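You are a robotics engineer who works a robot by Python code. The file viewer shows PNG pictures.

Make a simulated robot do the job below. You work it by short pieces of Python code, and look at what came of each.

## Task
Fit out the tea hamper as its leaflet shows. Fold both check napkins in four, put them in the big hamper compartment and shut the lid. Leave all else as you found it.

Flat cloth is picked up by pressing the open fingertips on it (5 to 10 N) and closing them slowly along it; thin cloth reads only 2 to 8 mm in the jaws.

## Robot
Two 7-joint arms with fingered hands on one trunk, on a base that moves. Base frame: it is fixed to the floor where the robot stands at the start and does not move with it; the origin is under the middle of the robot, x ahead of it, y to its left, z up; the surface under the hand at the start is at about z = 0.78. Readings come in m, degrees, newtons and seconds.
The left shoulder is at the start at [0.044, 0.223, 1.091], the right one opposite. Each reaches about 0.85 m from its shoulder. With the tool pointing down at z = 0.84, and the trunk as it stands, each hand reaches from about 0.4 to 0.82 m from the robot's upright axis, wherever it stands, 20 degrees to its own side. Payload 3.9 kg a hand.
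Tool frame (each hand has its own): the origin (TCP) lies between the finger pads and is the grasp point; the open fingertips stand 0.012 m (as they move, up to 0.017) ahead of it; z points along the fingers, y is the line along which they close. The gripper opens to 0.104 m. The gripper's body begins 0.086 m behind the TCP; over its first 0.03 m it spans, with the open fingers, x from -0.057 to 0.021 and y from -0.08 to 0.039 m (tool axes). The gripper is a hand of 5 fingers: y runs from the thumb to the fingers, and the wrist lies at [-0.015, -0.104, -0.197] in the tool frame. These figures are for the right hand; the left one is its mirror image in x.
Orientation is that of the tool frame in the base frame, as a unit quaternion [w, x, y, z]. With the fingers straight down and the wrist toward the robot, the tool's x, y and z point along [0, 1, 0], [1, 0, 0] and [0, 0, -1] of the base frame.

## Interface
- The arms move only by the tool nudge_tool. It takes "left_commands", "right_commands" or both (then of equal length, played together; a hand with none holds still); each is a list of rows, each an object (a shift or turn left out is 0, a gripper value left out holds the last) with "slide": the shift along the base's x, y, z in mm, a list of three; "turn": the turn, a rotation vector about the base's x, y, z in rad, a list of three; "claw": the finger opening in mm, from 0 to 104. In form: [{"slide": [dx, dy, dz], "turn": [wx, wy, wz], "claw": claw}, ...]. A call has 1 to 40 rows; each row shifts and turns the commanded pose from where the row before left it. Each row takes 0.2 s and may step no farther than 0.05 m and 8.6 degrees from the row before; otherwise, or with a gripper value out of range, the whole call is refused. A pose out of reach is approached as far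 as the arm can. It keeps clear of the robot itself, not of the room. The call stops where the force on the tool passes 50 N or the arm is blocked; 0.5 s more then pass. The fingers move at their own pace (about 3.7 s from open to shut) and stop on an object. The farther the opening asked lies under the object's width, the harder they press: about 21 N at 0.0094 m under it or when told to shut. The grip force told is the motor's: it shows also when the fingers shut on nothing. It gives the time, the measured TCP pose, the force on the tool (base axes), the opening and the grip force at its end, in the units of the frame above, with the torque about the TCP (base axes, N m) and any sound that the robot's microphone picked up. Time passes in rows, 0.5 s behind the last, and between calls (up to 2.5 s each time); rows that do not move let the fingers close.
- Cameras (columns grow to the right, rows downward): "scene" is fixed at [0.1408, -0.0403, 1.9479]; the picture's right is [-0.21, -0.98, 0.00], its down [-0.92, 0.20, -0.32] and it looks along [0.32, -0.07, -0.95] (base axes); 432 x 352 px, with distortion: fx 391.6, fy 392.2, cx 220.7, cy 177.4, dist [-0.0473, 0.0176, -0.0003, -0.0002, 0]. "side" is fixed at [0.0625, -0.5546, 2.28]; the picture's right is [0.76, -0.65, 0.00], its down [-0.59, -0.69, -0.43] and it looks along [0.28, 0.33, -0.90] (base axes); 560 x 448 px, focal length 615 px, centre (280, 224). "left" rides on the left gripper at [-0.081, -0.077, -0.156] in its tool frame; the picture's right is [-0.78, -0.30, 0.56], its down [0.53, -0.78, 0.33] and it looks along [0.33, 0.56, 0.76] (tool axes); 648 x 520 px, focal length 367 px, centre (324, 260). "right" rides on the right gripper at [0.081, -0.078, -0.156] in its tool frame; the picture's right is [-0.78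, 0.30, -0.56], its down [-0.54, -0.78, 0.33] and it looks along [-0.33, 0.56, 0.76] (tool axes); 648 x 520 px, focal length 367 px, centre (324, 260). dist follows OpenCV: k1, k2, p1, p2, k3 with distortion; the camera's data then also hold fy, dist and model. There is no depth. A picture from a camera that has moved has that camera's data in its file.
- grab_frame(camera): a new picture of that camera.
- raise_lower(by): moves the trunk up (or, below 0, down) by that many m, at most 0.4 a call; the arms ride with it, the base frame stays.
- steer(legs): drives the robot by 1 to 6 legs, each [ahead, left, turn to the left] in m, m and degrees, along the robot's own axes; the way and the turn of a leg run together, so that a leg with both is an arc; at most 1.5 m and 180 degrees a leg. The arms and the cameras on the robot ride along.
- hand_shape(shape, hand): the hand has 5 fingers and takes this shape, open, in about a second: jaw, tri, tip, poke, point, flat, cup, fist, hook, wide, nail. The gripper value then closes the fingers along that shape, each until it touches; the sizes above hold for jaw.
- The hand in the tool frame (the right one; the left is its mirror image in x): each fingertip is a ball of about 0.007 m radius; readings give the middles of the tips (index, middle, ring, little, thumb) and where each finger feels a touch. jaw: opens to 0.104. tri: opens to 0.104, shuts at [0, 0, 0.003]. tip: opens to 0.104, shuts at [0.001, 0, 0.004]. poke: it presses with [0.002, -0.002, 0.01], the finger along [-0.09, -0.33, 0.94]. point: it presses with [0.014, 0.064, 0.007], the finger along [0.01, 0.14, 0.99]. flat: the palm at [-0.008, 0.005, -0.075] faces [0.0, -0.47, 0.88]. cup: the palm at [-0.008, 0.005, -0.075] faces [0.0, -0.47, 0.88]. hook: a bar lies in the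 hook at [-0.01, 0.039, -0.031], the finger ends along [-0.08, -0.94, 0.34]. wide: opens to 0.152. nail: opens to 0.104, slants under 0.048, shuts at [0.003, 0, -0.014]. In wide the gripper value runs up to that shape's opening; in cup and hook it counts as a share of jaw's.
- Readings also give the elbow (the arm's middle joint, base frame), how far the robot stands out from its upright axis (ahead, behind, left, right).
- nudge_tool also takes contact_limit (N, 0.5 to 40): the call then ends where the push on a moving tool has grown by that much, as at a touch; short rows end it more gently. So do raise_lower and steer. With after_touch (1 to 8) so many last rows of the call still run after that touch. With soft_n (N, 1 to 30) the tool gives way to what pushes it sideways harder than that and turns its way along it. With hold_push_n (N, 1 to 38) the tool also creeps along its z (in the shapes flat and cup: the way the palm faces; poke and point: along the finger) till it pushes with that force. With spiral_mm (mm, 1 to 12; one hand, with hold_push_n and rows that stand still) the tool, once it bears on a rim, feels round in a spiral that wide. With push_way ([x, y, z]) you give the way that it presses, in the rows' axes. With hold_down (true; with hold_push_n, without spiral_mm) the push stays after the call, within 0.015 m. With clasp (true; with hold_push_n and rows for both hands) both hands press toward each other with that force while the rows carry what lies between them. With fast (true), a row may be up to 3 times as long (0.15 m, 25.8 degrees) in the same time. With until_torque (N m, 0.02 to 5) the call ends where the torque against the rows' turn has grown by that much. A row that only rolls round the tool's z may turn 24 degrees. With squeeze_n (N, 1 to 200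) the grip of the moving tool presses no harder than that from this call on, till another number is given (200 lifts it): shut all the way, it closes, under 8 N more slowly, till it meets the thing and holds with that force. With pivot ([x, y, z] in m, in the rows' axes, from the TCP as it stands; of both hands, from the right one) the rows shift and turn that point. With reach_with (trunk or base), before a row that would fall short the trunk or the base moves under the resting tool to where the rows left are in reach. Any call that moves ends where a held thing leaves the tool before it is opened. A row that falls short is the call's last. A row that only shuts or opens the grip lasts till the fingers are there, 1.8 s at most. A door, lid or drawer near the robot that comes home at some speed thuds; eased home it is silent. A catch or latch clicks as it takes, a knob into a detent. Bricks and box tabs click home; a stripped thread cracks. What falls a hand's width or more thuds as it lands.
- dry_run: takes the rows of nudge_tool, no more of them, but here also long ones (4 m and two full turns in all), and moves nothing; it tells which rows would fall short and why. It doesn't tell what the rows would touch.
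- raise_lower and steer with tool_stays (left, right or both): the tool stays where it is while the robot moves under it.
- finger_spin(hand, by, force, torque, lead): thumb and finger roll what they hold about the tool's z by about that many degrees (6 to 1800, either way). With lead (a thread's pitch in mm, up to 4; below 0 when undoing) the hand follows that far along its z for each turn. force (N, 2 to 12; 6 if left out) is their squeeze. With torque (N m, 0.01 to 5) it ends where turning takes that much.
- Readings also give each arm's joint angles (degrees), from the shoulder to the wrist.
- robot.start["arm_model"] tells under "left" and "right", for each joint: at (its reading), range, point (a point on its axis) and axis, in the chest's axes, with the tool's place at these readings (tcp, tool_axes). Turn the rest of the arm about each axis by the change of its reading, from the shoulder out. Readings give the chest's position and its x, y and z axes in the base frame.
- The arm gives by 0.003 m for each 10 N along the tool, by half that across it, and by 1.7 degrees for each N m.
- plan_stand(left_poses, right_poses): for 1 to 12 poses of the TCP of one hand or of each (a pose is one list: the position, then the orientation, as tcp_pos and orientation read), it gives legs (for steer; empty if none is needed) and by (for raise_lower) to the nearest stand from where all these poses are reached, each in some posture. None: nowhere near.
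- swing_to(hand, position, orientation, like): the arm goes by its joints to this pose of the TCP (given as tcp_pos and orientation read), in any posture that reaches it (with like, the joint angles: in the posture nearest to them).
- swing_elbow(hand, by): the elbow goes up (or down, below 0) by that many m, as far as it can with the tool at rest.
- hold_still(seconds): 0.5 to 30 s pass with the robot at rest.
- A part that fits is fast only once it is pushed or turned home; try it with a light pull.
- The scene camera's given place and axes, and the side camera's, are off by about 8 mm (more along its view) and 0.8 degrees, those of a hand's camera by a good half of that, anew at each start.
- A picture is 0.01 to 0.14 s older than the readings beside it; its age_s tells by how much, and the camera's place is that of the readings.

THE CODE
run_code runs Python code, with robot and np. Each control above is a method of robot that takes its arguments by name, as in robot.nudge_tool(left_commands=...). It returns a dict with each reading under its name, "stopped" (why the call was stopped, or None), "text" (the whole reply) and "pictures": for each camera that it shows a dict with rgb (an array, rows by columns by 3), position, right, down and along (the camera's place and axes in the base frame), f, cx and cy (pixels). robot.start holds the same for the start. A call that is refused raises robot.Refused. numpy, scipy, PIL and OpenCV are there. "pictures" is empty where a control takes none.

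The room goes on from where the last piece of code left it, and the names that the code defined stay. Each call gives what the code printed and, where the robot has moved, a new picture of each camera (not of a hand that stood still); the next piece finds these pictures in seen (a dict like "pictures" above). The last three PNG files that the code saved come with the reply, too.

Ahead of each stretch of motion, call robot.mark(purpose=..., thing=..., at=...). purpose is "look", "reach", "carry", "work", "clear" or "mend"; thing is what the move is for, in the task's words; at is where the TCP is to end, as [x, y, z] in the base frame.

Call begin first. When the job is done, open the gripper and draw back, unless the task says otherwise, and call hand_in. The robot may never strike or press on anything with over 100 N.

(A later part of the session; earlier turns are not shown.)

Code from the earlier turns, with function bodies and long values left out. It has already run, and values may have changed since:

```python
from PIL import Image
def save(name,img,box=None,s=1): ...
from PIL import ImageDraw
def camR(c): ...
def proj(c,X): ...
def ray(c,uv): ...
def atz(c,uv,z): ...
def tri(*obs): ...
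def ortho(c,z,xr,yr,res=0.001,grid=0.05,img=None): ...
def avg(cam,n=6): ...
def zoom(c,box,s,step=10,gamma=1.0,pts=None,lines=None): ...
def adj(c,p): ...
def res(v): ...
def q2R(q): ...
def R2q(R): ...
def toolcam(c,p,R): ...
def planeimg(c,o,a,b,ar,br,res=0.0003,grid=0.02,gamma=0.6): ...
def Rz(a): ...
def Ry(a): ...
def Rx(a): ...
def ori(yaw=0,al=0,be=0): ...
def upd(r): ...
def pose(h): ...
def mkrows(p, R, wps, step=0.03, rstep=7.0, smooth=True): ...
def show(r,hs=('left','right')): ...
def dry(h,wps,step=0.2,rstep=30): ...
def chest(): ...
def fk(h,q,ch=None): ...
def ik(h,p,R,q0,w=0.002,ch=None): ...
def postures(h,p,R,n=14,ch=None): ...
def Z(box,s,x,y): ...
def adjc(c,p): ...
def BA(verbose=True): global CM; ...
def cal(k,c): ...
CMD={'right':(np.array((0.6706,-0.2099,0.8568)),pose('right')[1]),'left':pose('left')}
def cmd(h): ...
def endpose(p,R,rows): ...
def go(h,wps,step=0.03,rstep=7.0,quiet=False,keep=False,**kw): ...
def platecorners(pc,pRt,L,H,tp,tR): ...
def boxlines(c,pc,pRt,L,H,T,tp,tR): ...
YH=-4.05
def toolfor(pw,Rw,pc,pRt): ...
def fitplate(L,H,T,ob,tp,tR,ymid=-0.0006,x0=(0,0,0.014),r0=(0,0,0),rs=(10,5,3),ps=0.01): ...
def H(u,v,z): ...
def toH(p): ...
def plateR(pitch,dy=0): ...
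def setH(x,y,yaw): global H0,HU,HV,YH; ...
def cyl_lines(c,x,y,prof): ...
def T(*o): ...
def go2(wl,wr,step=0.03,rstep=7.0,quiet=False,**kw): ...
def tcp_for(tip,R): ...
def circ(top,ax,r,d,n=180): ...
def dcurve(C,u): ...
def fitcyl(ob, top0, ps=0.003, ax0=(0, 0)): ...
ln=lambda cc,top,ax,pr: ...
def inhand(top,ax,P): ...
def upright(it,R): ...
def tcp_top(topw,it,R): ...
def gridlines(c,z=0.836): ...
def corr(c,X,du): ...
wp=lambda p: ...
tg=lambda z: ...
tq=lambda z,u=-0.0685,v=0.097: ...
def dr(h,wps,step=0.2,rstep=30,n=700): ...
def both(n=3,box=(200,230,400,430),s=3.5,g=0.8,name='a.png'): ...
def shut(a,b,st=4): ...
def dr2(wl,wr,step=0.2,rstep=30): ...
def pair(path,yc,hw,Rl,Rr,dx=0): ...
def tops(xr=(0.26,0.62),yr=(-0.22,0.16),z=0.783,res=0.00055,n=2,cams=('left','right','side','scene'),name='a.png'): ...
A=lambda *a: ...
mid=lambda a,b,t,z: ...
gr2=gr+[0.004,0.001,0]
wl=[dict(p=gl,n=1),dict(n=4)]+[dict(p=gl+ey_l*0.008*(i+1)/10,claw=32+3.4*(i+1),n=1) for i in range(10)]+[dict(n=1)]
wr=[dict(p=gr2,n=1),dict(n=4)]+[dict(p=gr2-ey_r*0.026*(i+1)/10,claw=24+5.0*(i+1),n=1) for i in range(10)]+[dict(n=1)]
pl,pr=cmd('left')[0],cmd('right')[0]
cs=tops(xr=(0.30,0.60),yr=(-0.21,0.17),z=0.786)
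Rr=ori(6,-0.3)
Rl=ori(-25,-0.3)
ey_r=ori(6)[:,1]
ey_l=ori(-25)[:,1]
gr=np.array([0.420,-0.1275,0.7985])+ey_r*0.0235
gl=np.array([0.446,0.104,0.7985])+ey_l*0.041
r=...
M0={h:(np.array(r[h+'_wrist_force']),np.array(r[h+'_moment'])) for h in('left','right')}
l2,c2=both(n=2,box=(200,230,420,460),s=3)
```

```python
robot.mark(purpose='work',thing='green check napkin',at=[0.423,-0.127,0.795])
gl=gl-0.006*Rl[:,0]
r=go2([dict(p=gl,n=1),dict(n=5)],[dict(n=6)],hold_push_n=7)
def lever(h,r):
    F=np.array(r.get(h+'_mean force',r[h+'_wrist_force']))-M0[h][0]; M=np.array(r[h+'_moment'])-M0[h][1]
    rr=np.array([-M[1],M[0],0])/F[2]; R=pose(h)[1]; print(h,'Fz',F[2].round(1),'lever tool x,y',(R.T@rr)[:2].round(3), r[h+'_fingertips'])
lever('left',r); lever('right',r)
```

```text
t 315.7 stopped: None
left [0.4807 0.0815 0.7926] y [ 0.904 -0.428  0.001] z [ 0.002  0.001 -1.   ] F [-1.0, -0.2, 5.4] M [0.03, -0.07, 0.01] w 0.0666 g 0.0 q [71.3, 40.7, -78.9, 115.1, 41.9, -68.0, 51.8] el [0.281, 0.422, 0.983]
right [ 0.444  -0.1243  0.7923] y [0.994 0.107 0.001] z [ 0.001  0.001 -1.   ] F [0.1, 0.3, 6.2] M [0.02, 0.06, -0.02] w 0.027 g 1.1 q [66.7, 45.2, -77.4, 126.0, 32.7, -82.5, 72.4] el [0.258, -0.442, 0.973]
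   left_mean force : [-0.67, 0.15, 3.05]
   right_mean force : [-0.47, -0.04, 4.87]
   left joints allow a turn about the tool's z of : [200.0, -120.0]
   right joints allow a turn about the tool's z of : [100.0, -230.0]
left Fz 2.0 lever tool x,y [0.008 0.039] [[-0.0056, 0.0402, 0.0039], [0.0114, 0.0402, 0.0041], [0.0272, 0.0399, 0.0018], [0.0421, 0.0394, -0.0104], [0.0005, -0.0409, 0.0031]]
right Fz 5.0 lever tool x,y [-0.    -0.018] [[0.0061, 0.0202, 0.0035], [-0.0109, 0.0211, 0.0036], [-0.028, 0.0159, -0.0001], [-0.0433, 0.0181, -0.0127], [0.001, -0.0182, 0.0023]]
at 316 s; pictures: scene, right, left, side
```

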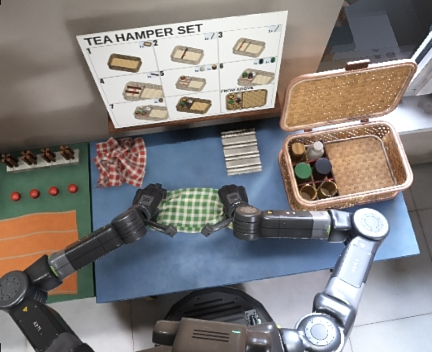

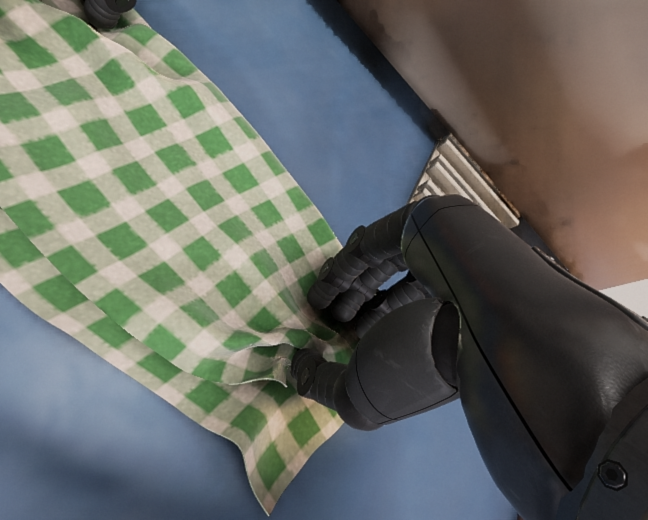

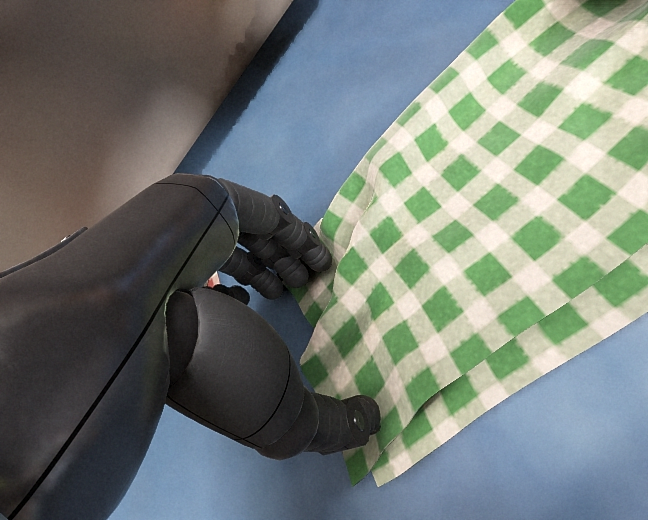

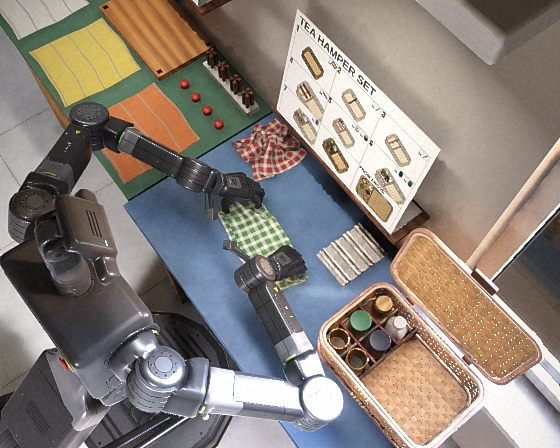

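```python
pl,pr=cmd('left')[0],cmd('right')[0]
wl=[dict(R=ori(-25,0.7),n=1),dict(n=4)]+[dict(p=pl+ey_l*0.014*(i+1)/9,claw=67+3.2*(i+1),n=1) for i in range(9)]+[dict(n=1)]
wr=[dict(R=ori(6,-0.9),n=1),dict(n=4)]+[dict(p=pr-ey_r*0.023*(i+1)/9,claw=28+5.0*(i+1),n=1) for i in range(9)]+[dict(n=1)]
r=go2(wl,wr,hold_push_n=9)
lever('left',r); lever('right',r)
l2,c2=both(n=2,box=(190,220,420,500),s=3)
```

```text
t 319.2 stopped: None
left [0.4926 0.0754 0.7916] y [ 0.908 -0.419  0.014] z [ 0.014 -0.003 -1.   ] F [-2.3, 0.8, 8.8] M [0.04, -0.12, 0.06] w 0.0965 g 0.1 q [71.2, 38.9, -78.7, 112.6, 41.2, -67.4, 51.5] el [0.286, 0.414, 0.981]
right [ 0.422  -0.1269  0.7921] y [ 0.994  0.107 -0.003] z [-0.003 -0.    -1.   ] F [1.2, 0.2, 9.3] M [0.01, -0.25, 0.02] w 0.0735 g 2.0 q [65.4, 46.5, -77.5, 130.0, 31.6, -84.7, 74.0] el [0.251, -0.447, 0.971]
   left joints allow a turn about the tool's z of : [200.0, -130.0]
   right joints allow a turn about the tool's z of : [90.0, -240.0]
left Fz 7.8 lever tool x,y [0.006 0.016] [[-0.0061, 0.0556, 0.0041], [0.0108, 0.0569, 0.0037], [0.0267, 0.0554, -0.0003], [0.0424, 0.0514, -0.0161], [-0.0001, -0.0578, 0.002]]
right Fz 9.4 lever tool x,y [-0.005  0.023] [[0.0061, 0.0422, 0.0043], [-0.0112, 0.0469, 0.0041], [-0.0283, 0.0394, 0.0006], [-0.0422, 0.0408, -0.0121], [0.0002, -0.0397, 0.0039]]
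at 319 s; pictures: scene, right, left, side, a.png
```

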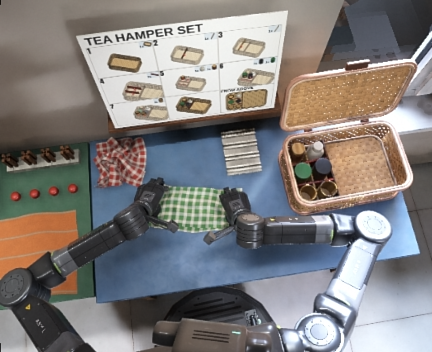

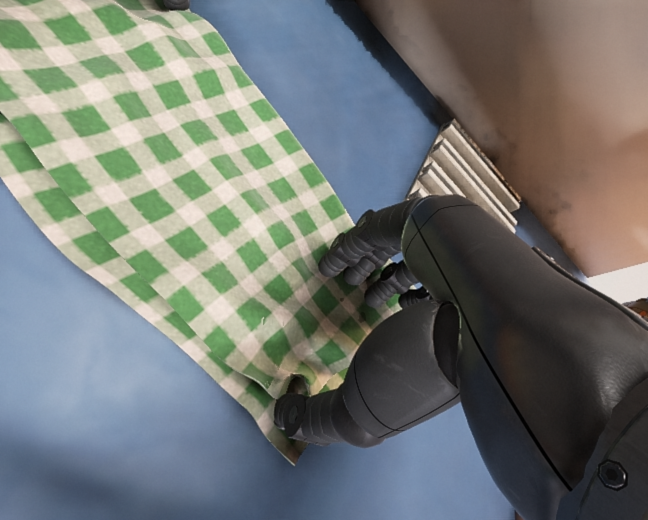

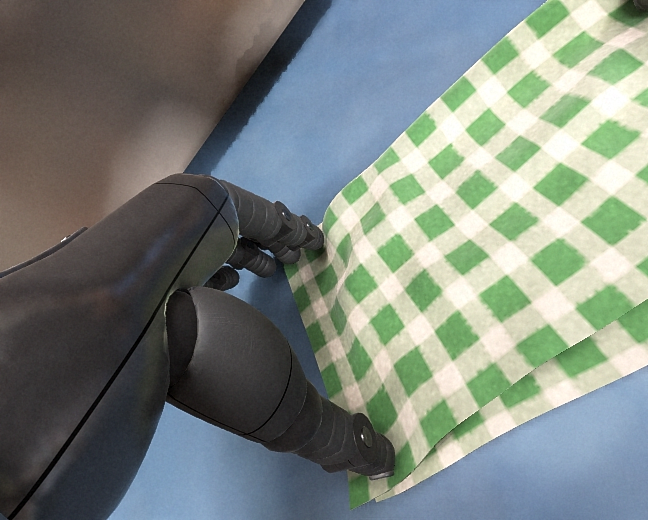

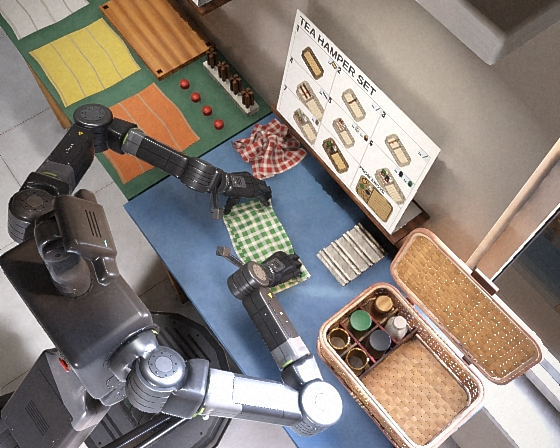

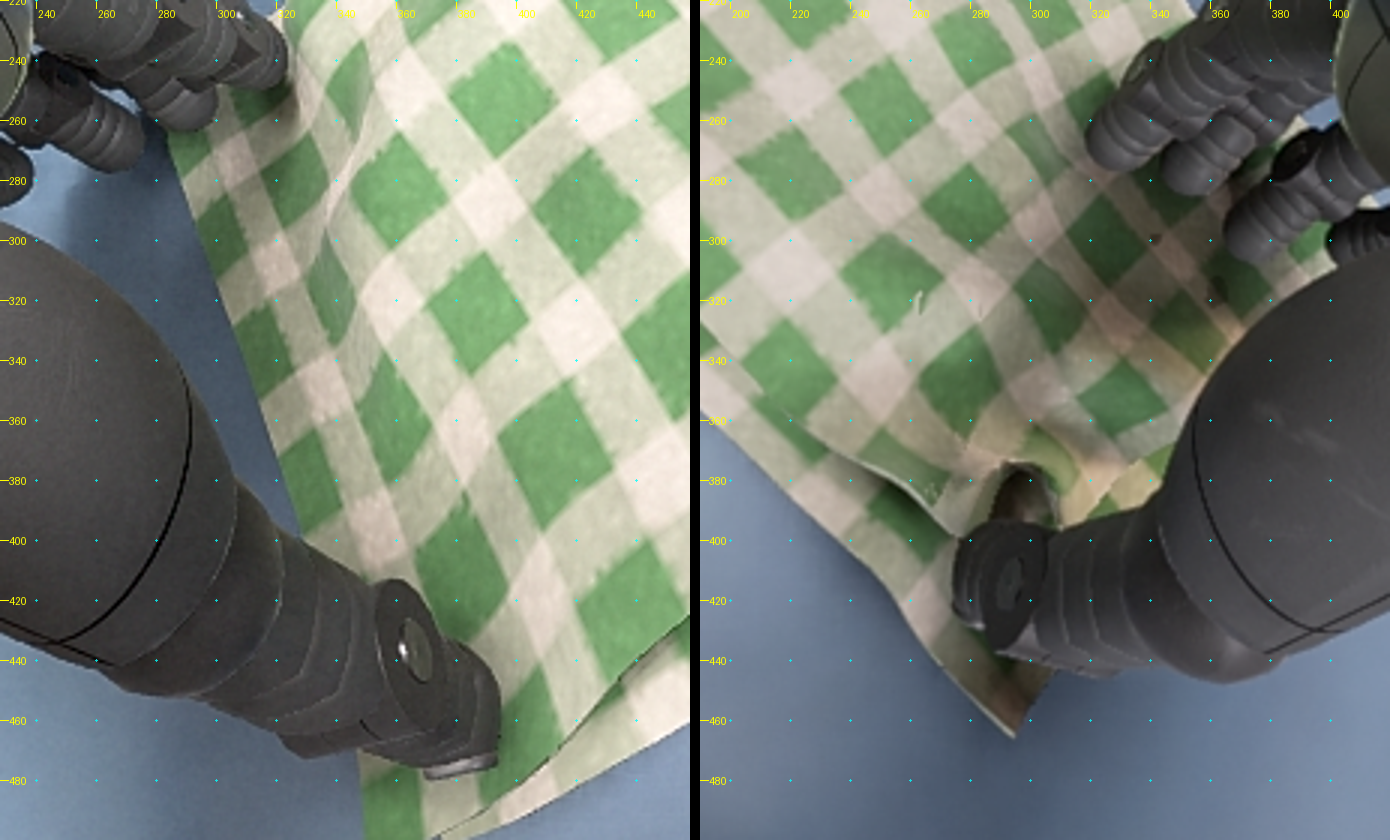

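```python
pl,pr=cmd('left')[0],cmd('right')[0]
robot.mark(purpose='clear',thing='green check napkin',at=[float(x) for x in pr+[0,-0.005,0.06]])
r=go2([dict(p=pl+[0,0,0.02],n=2),dict(p=pl+[-0.008,0.012,0.06],n=2)],[dict(p=pr+[0,0,0.02],n=2),dict(p=pr+[0,-0.005,0.06],n=2)])
cs=tops(xr=(0.31,0.60),yr=(-0.21,0.17),z=0.785)
l2,c2=cs[:2]
zoom(c2,(170,230,380,460),4.5,step=10,gamma=0.8).save('b.png')
```

```text
t 320.6 stopped: None
left [0.485  0.0878 0.8477] y [ 0.908 -0.419  0.007] z [ 0.007 -0.    -1.   ] F [-0.3, 0.0, 0.9] M [0.03, 0.02, 0.01] w 0.0965 g 0.0 q [76.1, 41.7, -74.5, 117.5, 48.9, -73.3, 50.1] el [0.286, 0.426, 1.006]
right [ 0.4206 -0.1322  0.8469] y [ 0.994  0.107 -0.018] z [-0.018 -0.002 -1.   ] F [-0.1, -0.1, -0.2] M [0.02, -0.02, 0.0] w 0.076 g 0.0 q [71.0, 47.0, -71.7, 133.1, 41.9, -90.7, 72.3] el [0.26, -0.45, 0.995]
   left joints allow a turn about the tool's z of : [210.0, -130.0]
   right joints allow a turn about the tool's z of : [90.0, -240.0]
at 321 s; pictures: scene, right, left, side, a.png, b.png
```

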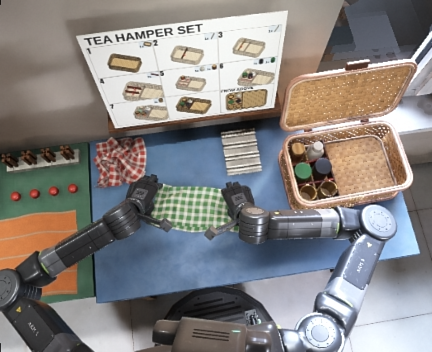

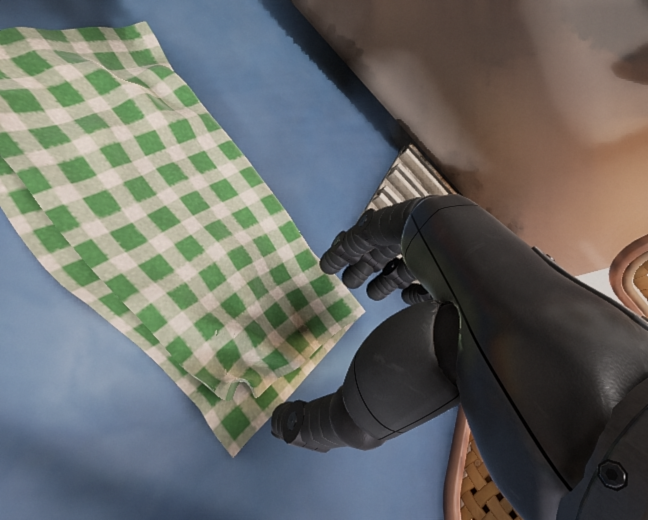

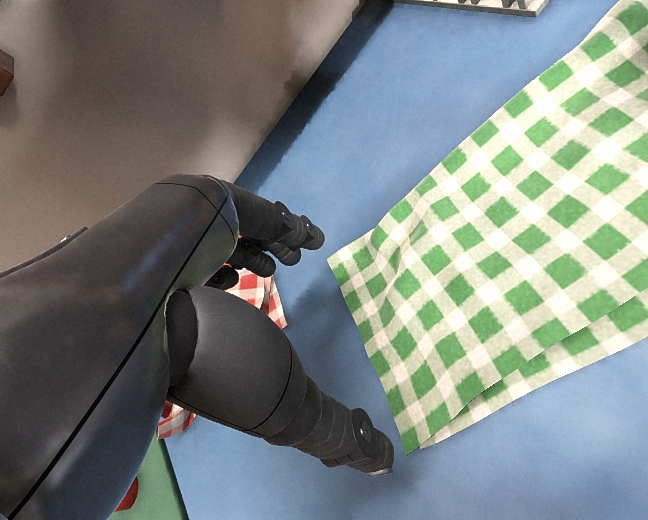

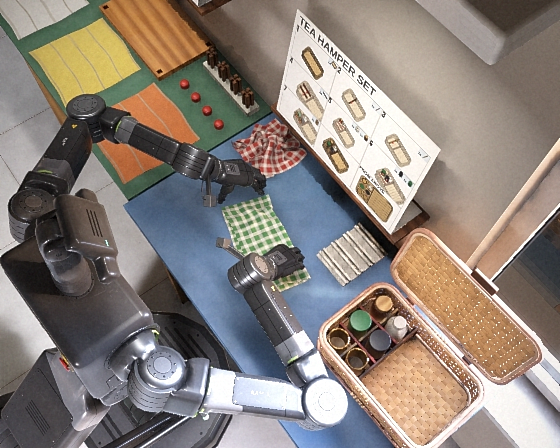

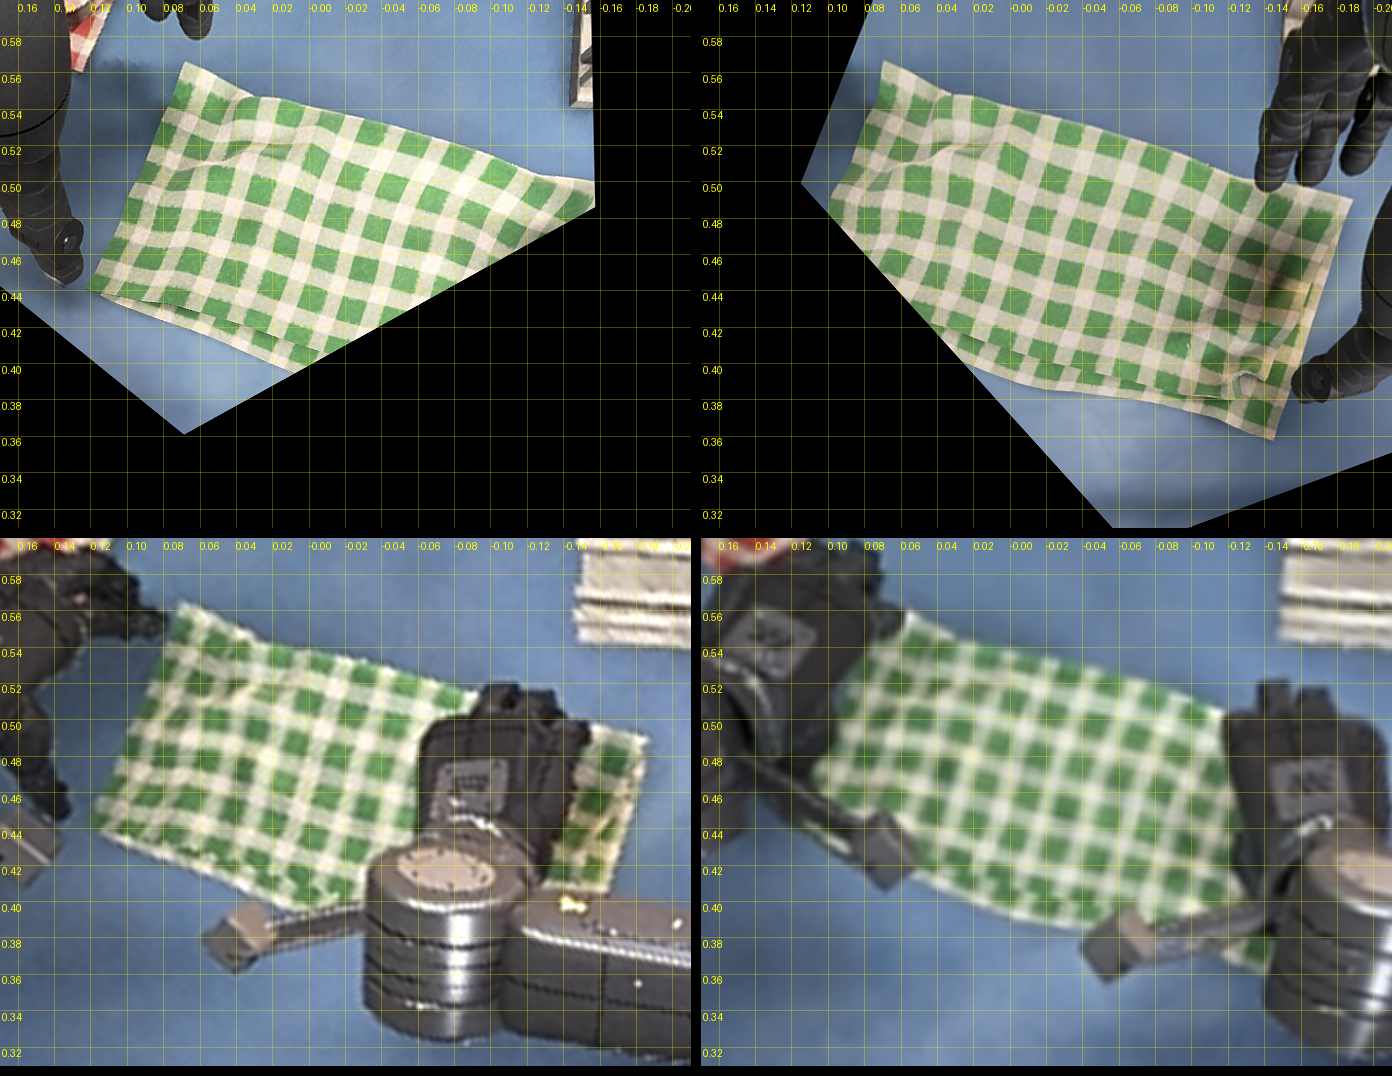

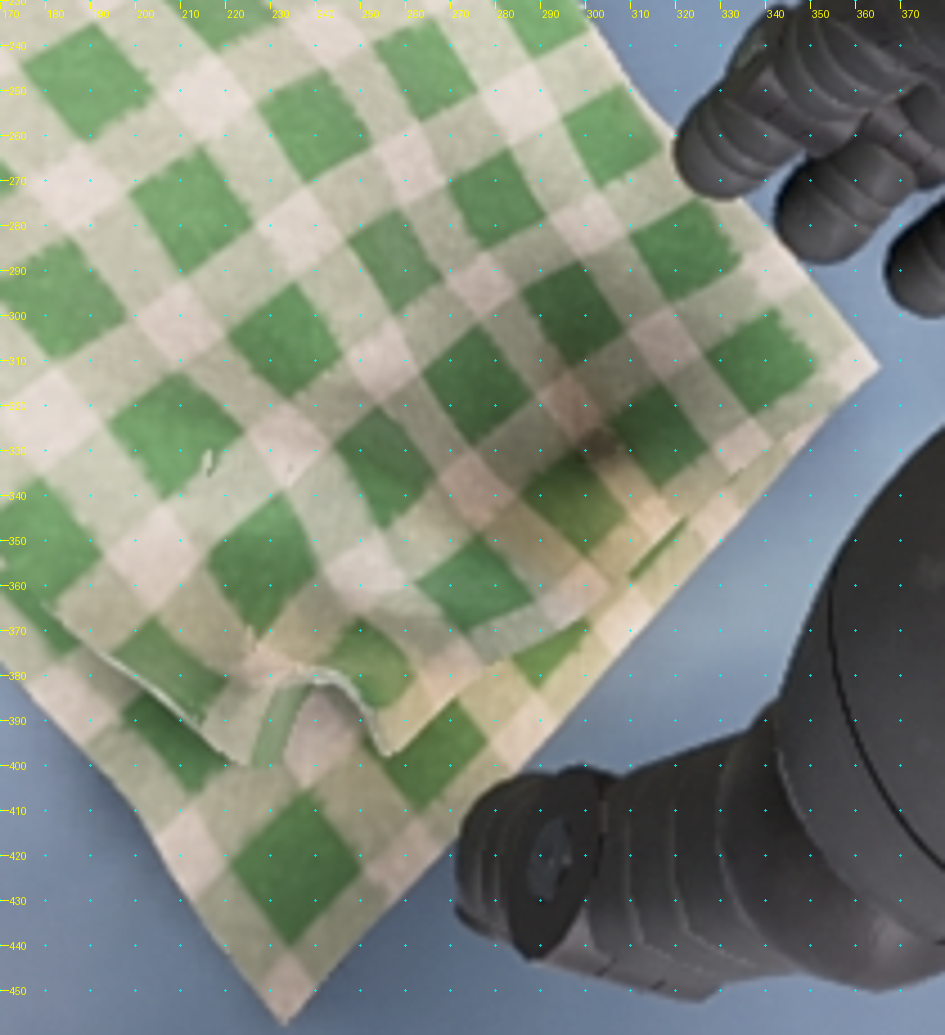

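```python
gm=np.array([0.457,-0.0425,0.7965]); Rm=ori(73,0.4)
r=dr('right',[dict(p=gm+[0,0,0.03],R=Rm),dict(p=gm),dict(p=gm+[0,0,0.16]),dict(p=[0.36,-0.30,0.97],R=ori(40)),dict(p=H(-0.15,-0.10,0.95),R=ori(YH)),dict(p=H(-0.05,-0.10,0.91),R=ori(YH,5)),dict(p=H(0.05,-0.10,0.81),R=ori(YH,18))])
s2=cal('side',avg('side',4)); sc2=cal('scene',avg('scene',4))
ims=[]
for k in (s2,sc2):
    im=ortho(k,0.884,(0.33,0.65),(-0.72,-0.28),res=0.0007,grid=0.05); d=ImageDraw.Draw(im)
    for L in ([H(-0.0985,0.1265,0),H(0.0985,0.1265,0),H(0.0985,-0.198,0),H(-0.0985,-0.198,0),H(-0.0985,0.1265,0)],):
        d.line([((-0.28-p[1])/0.0007,(0.65-p[0])/0.0007) for p in L],fill=(0,255,0))
    ims.append(im)
o=Image.new('RGB',(2*ims[0].width+10,ims[0].height)); o.paste(ims[0],(0,0)); o.paste(ims[1],(ims[0].width+10,0)); o.save('a.png')
```

```text
right 11 every row is in reach
at 321 s; pictures: scene, side, a.png
```

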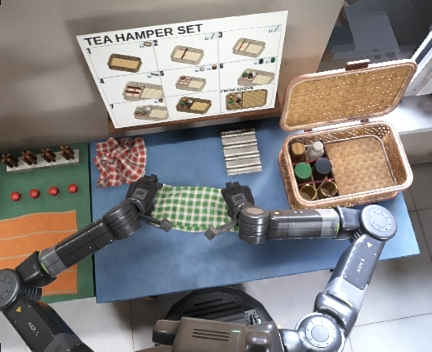

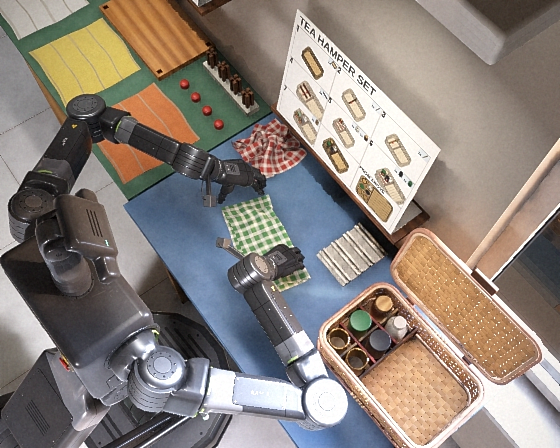

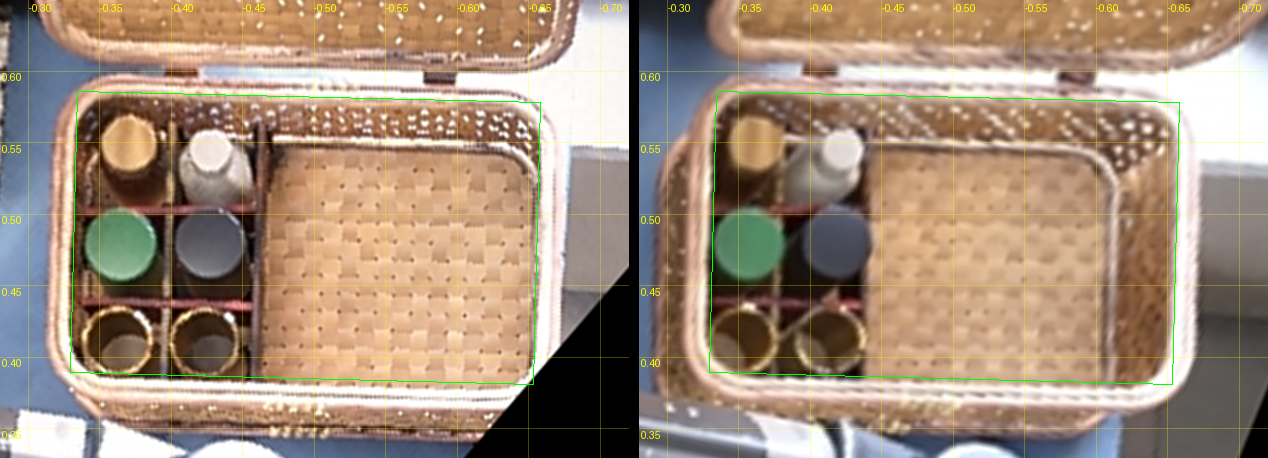

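```python
CMD['right']=pose('right'); CMD['left']=pose('left')
robot.mark(purpose='reach',thing='green check napkin',at=[float(x) for x in gm])
r=go2([dict(p=[0.49,0.175,0.885],R=ori(-45),claw=50,n=8)],
      [dict(p=gm+[-0.003,-0.006,0.03],R=Rm,claw=46,n=9),dict(p=gm+[0,0,0.006],n=2),dict(p=gm+[0,0,-0.002],n=2)])
M0={h:(np.array(r[h+'_wrist_force']),np.array(r[h+'_moment'])) for h in('left','right')}
cs=tops(xr=(0.31,0.60),yr=(-0.21,0.17),z=0.785,cams=('left','right'))
```

```text
t 324.3 stopped: None
left [0.4897 0.1751 0.8849] y [ 0.703 -0.711 -0.002] z [-0.004 -0.002 -1.   ] F [-0.6, 0.0, 0.7] M [0.03, -0.06, 0.03] w 0.0495 g 0.0 q [79.9, 57.1, -70.3, 112.5, 78.3, -61.9, 9.1] el [0.231, 0.488, 1.042]
right [ 0.4573 -0.0434  0.7934] y [0.301 0.954 0.003] z [ 0.004  0.001 -1.   ] F [-0.2, 0.3, -0.2] M [-0.02, -0.01, -0.02] w 0.0469 g 0.0 q [73.1, 38.9, -77.9, 105.6, 77.4, -54.9, -9.8] el [0.29, -0.413, 0.988]
   left joints allow a turn about the tool's z of : [180.0, -170.0]
   right joints allow a turn about the tool's z of : [160.0, -170.0]
at 324 s; pictures: scene, right, left, side, a.png
```

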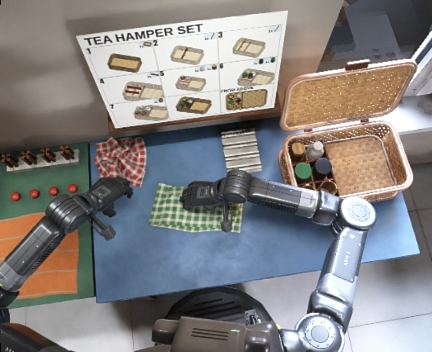

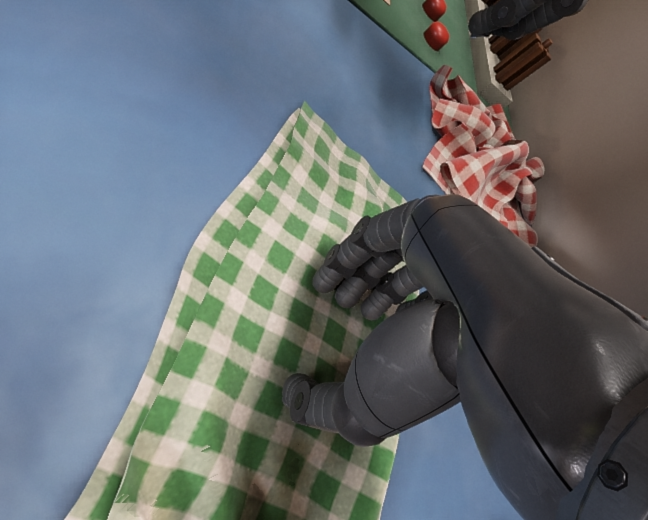

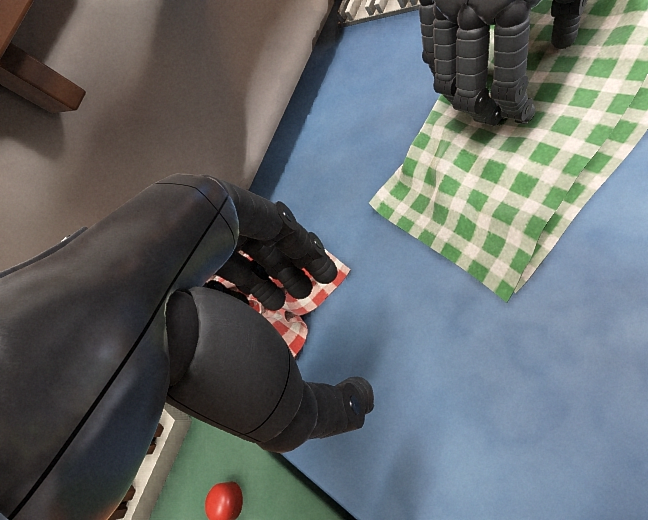

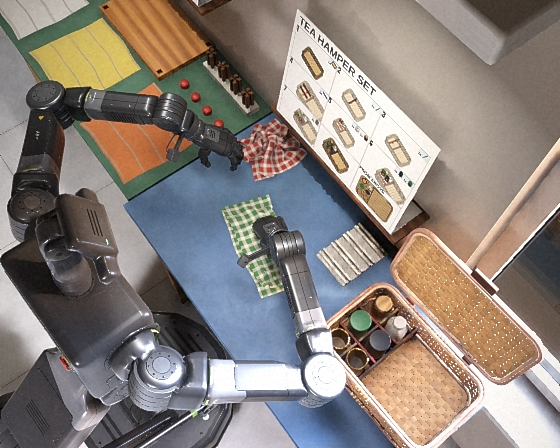

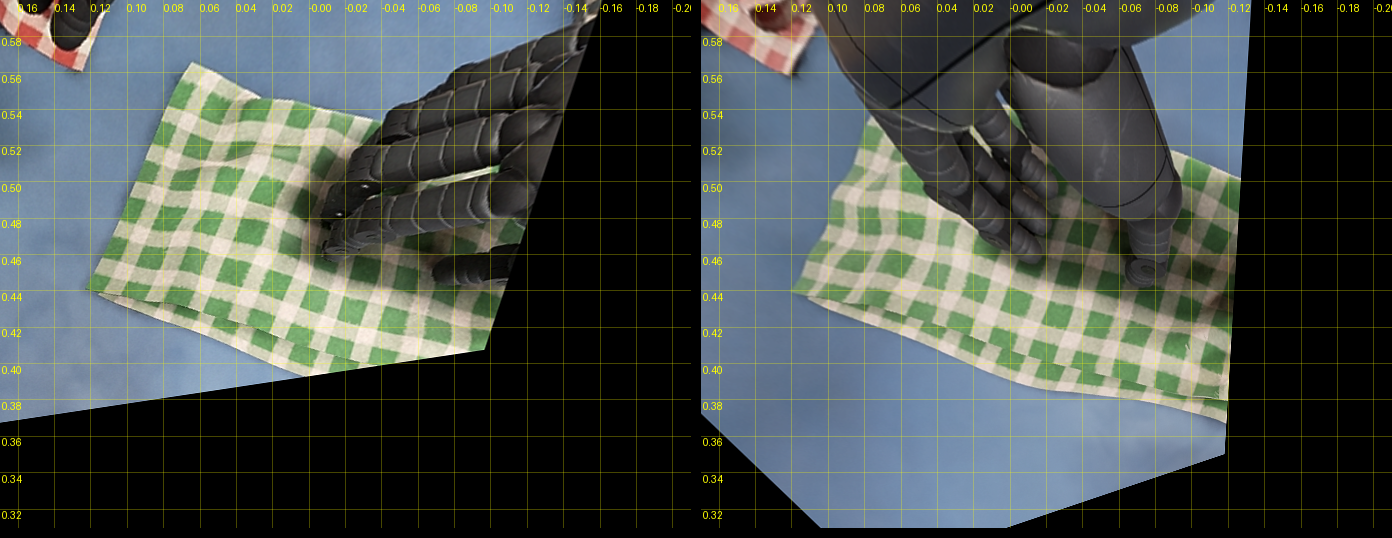

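```python
robot.mark(purpose='work',thing='green check napkin',at=[0.457,-0.043,0.792])
r=go('right',[dict(n=5)]+[dict(claw=float(x),n=1) for x in np.linspace(46,14,9)[1:]]+[dict(n=1)],hold_push_n=7)
lever('right',r)
l2=cal('left',avg('left',2)); c2=cal('right',avg('right',2))
a=zoom(l2,(400,0,648,220),3,step=20); b=zoom(c2,(170,220,400,440),3,step=20,gamma=0.8)
o=Image.new('RGB',(1445,660)); o.paste(a,(0,0)); o.paste(b,(755,0)); o.save('a.png')
```

```text
t 329.4 stopped: None
right [ 0.4585 -0.0414  0.7912] y [0.301 0.954 0.015] z [ 0.01   0.013 -1.   ] F [0.2, 1.9, 8.0] M [0.11, -0.04, -0.03] w 0.0133 g 3.5 q [72.6, 38.7, -77.8, 105.1, 77.2, -54.3, -10.3] el [0.29, -0.412, 0.986]
   left_mean force : [-0.22, 0.04, 0.74]
   right_mean force : [0.03, 0.88, 6.37]
   right joints allow a turn about the tool's z of : [160.0, -170.0]
right Fz 6.6 lever tool x,y [0.002 0.02 ] [[0.0063, 0.0118, 0.0031], [-0.0116, 0.0127, 0.0026], [-0.0278, 0.0111, -0.0001], [-0.0425, 0.0137, -0.0118], [0.001, -0.0055, 0.001]]
at 329 s; pictures: scene, right, side, a.png
```

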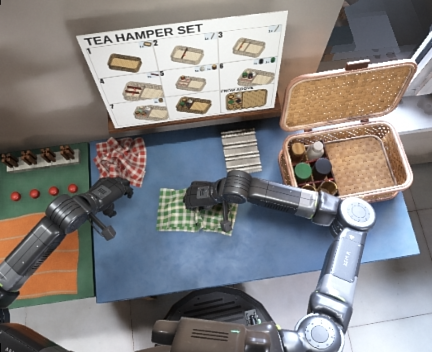

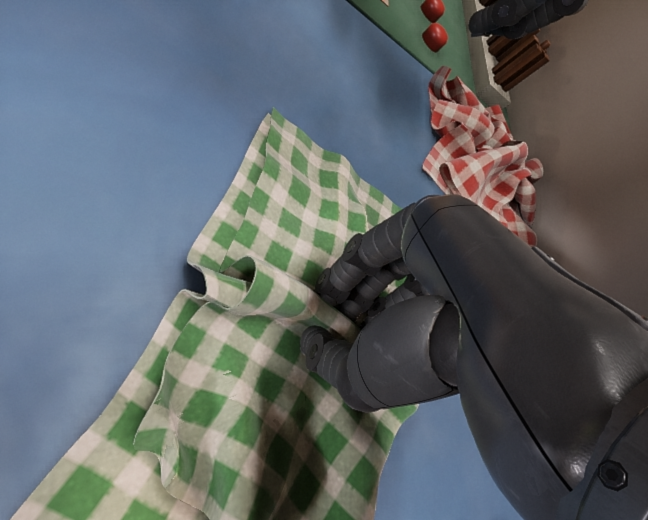

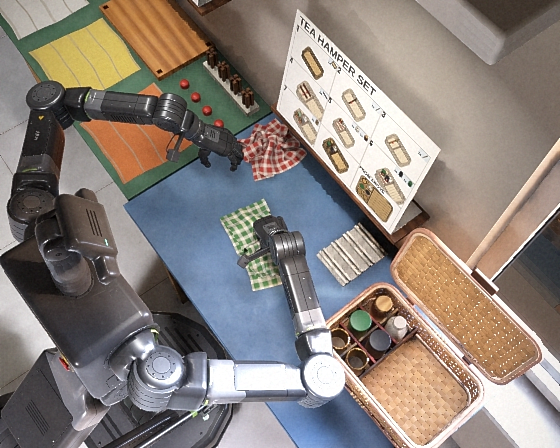

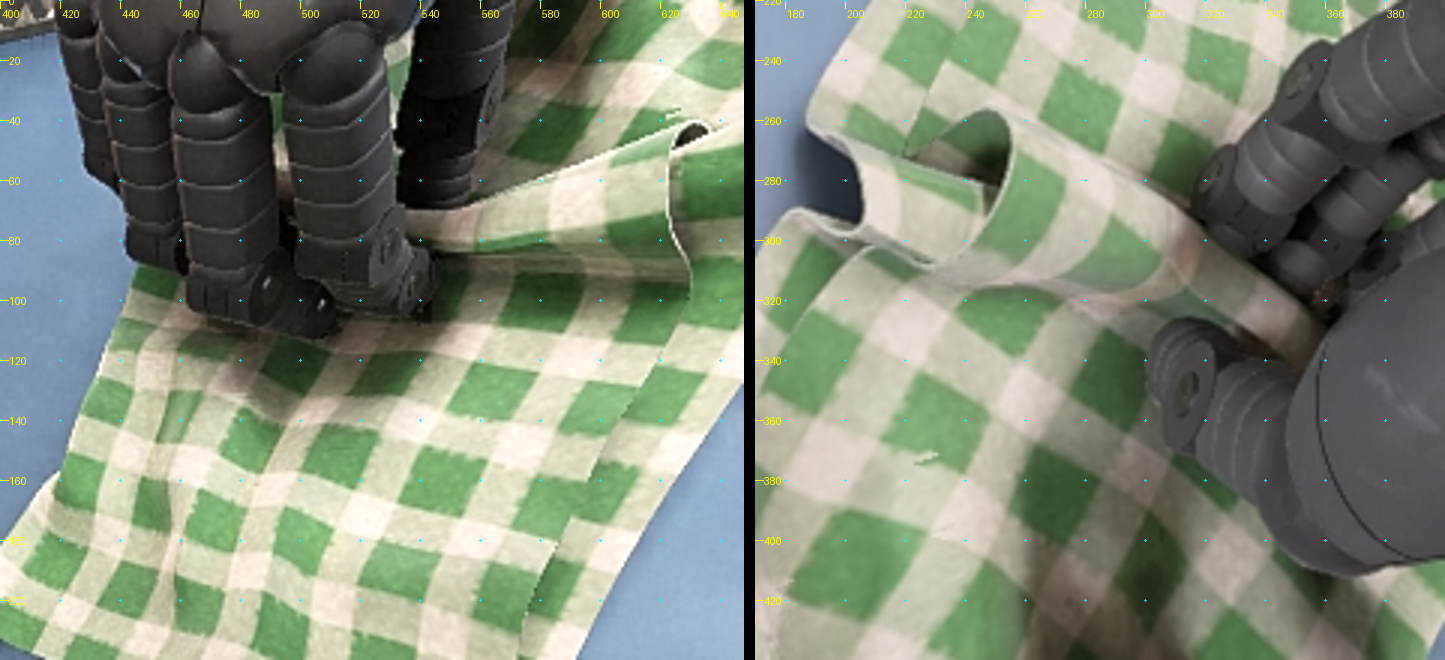

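```python
r=go('right',[dict(claw=0,n=1),dict(n=4)],hold_push_n=6)
print(r['right_fingertips'])
p0=cmd('right')[0]
r=go('right',[dict(p=p0+[0,0,0.018],n=3,claw=0),dict(p=p0+[0,0,0.06],n=3)])
```

```text
t 331.2 stopped: None
right [ 0.4581 -0.042   0.7919] y [0.301 0.954 0.013] z [ 0.01   0.011 -1.   ] F [0.1, 0.6, 6.6] M [0.09, 0.03, 0.0] w 0.0069 g 21.0 q [72.7, 38.7, -77.7, 105.3, 77.2, -54.5, -10.1] el [0.29, -0.413, 0.986]
   left_mean force : [-0.36, 0.23, 0.74]
   right_mean force : [0.63, 0.67, 6.94]
   right joints allow a turn about the tool's z of : [160.0, -170.0]
[[0.0063, 0.0118, 0.0031], [-0.0109, 0.0102, 0.0029], [-0.0279, 0.0071, 0.0004], [-0.0433, 0.0098, -0.0119], [0.0015, -0.0032, 0.0006]]
t 332.8 stopped: None
right [ 0.4573 -0.0433  0.849 ] y [0.301 0.954 0.013] z [ 0.01   0.011 -1.   ] F [0.1, 0.0, -0.4] M [0.03, 0.01, 0.01] w 0.0052 g 20.9 q [77.8, 39.4, -74.2, 108.2, 81.5, -60.2, -7.6] el [0.296, -0.416, 1.01]
   right joints allow a turn about the tool's z of : [160.0, -170.0]
at 333 s; pictures: scene, right, side
```

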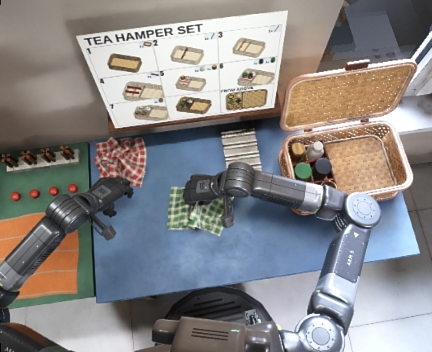

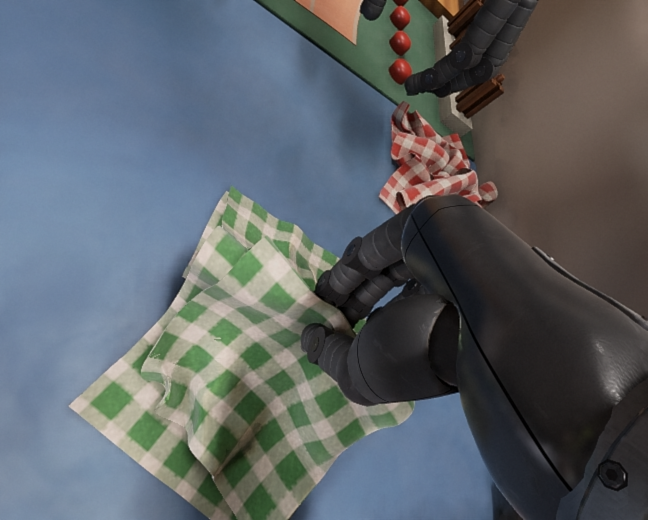

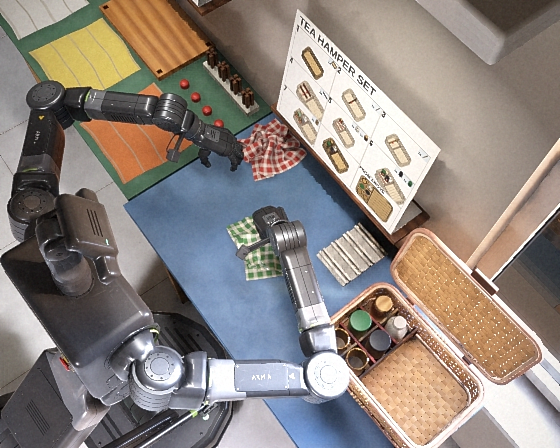

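```python
l2=cal('left',avg('left',2)); c2=cal('right',avg('right',2)); s2=cal('side',avg('side',3))
a=zoom(l2,(380,0,648,260),2.7,step=20); b=zoom(c2,(50,170,420,520),2,step=20,gamma=0.8)
o=Image.new('RGB',(1475,702)); o.paste(a,(0,0)); o.paste(b,(735,0)); o.save('a.png')
```

```text
at 333 s; pictures: a.png
```

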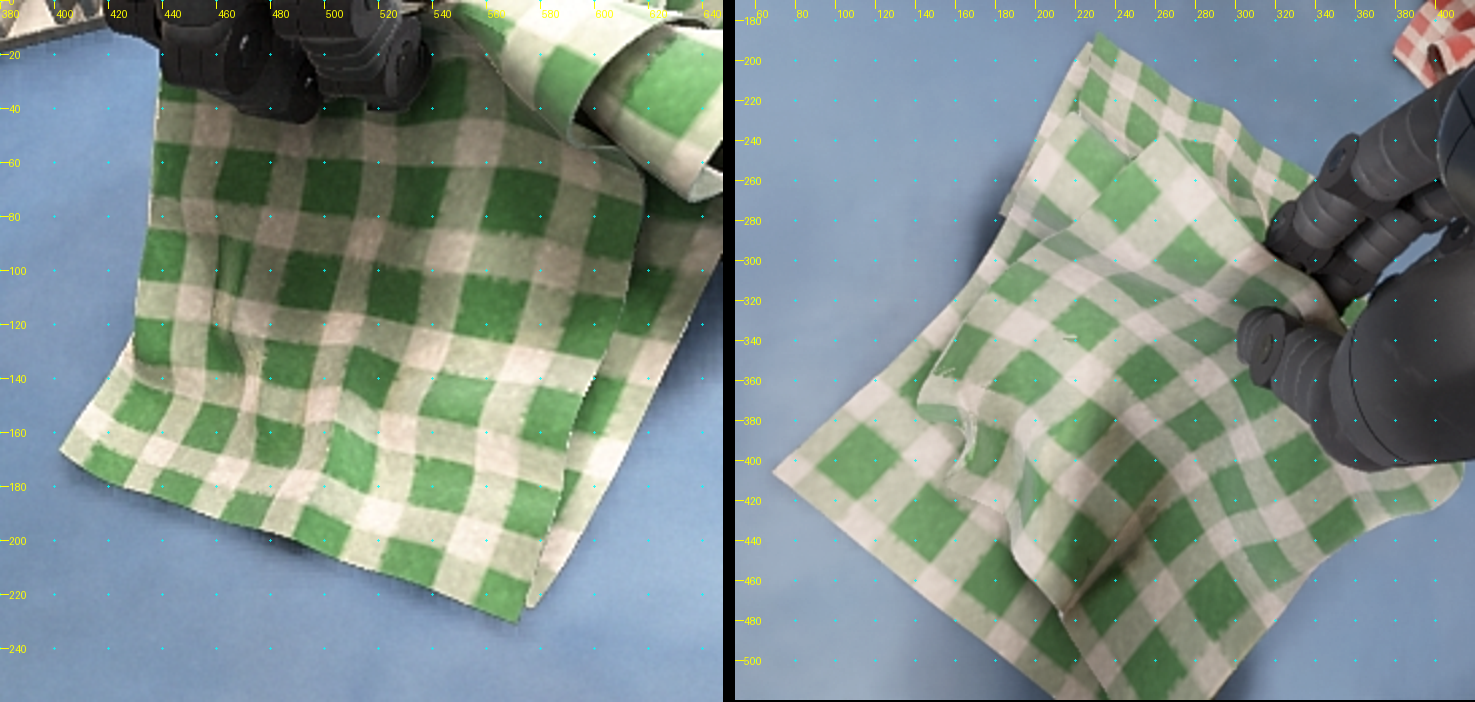

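```python
p0=cmd('right')[0]
r=go('right',[dict(p=[0.457,-0.045,0.90],n=3),dict(p=[0.450,-0.055,0.955],n=4)])
l2=cal('left',avg('left',2)); c2=cal('right',avg('right',2)); s2=cal('side',avg('side',3)); sc2=cal('scene',avg('scene',3))
a=zoom(l2,(380,0,648,200),2.7,step=20); b=zoom(c2,(120,220,400,500),2.5,step=20,gamma=0.8)
o=Image.new('RGB',(1440,702)); o.paste(a,(0,0)); o.paste(b,(735,0)); o.save('a.png')
```

```text
t 334.7 stopped: None
right [ 0.4495 -0.0564  0.9517] y [0.299 0.954 0.001] z [ 0.006 -0.001 -1.   ] F [0.1, 0.1, -0.4] M [0.02, 0.04, -0.01] w 0.0052 g 20.6 q [88.6, 40.5, -68.6, 109.9, 92.1, -70.1, -4.7] el [0.303, -0.422, 1.061]
   right joints allow a turn about the tool's z of : [200.0, -160.0]
at 340 s; pictures: scene, right, side, a.png
```

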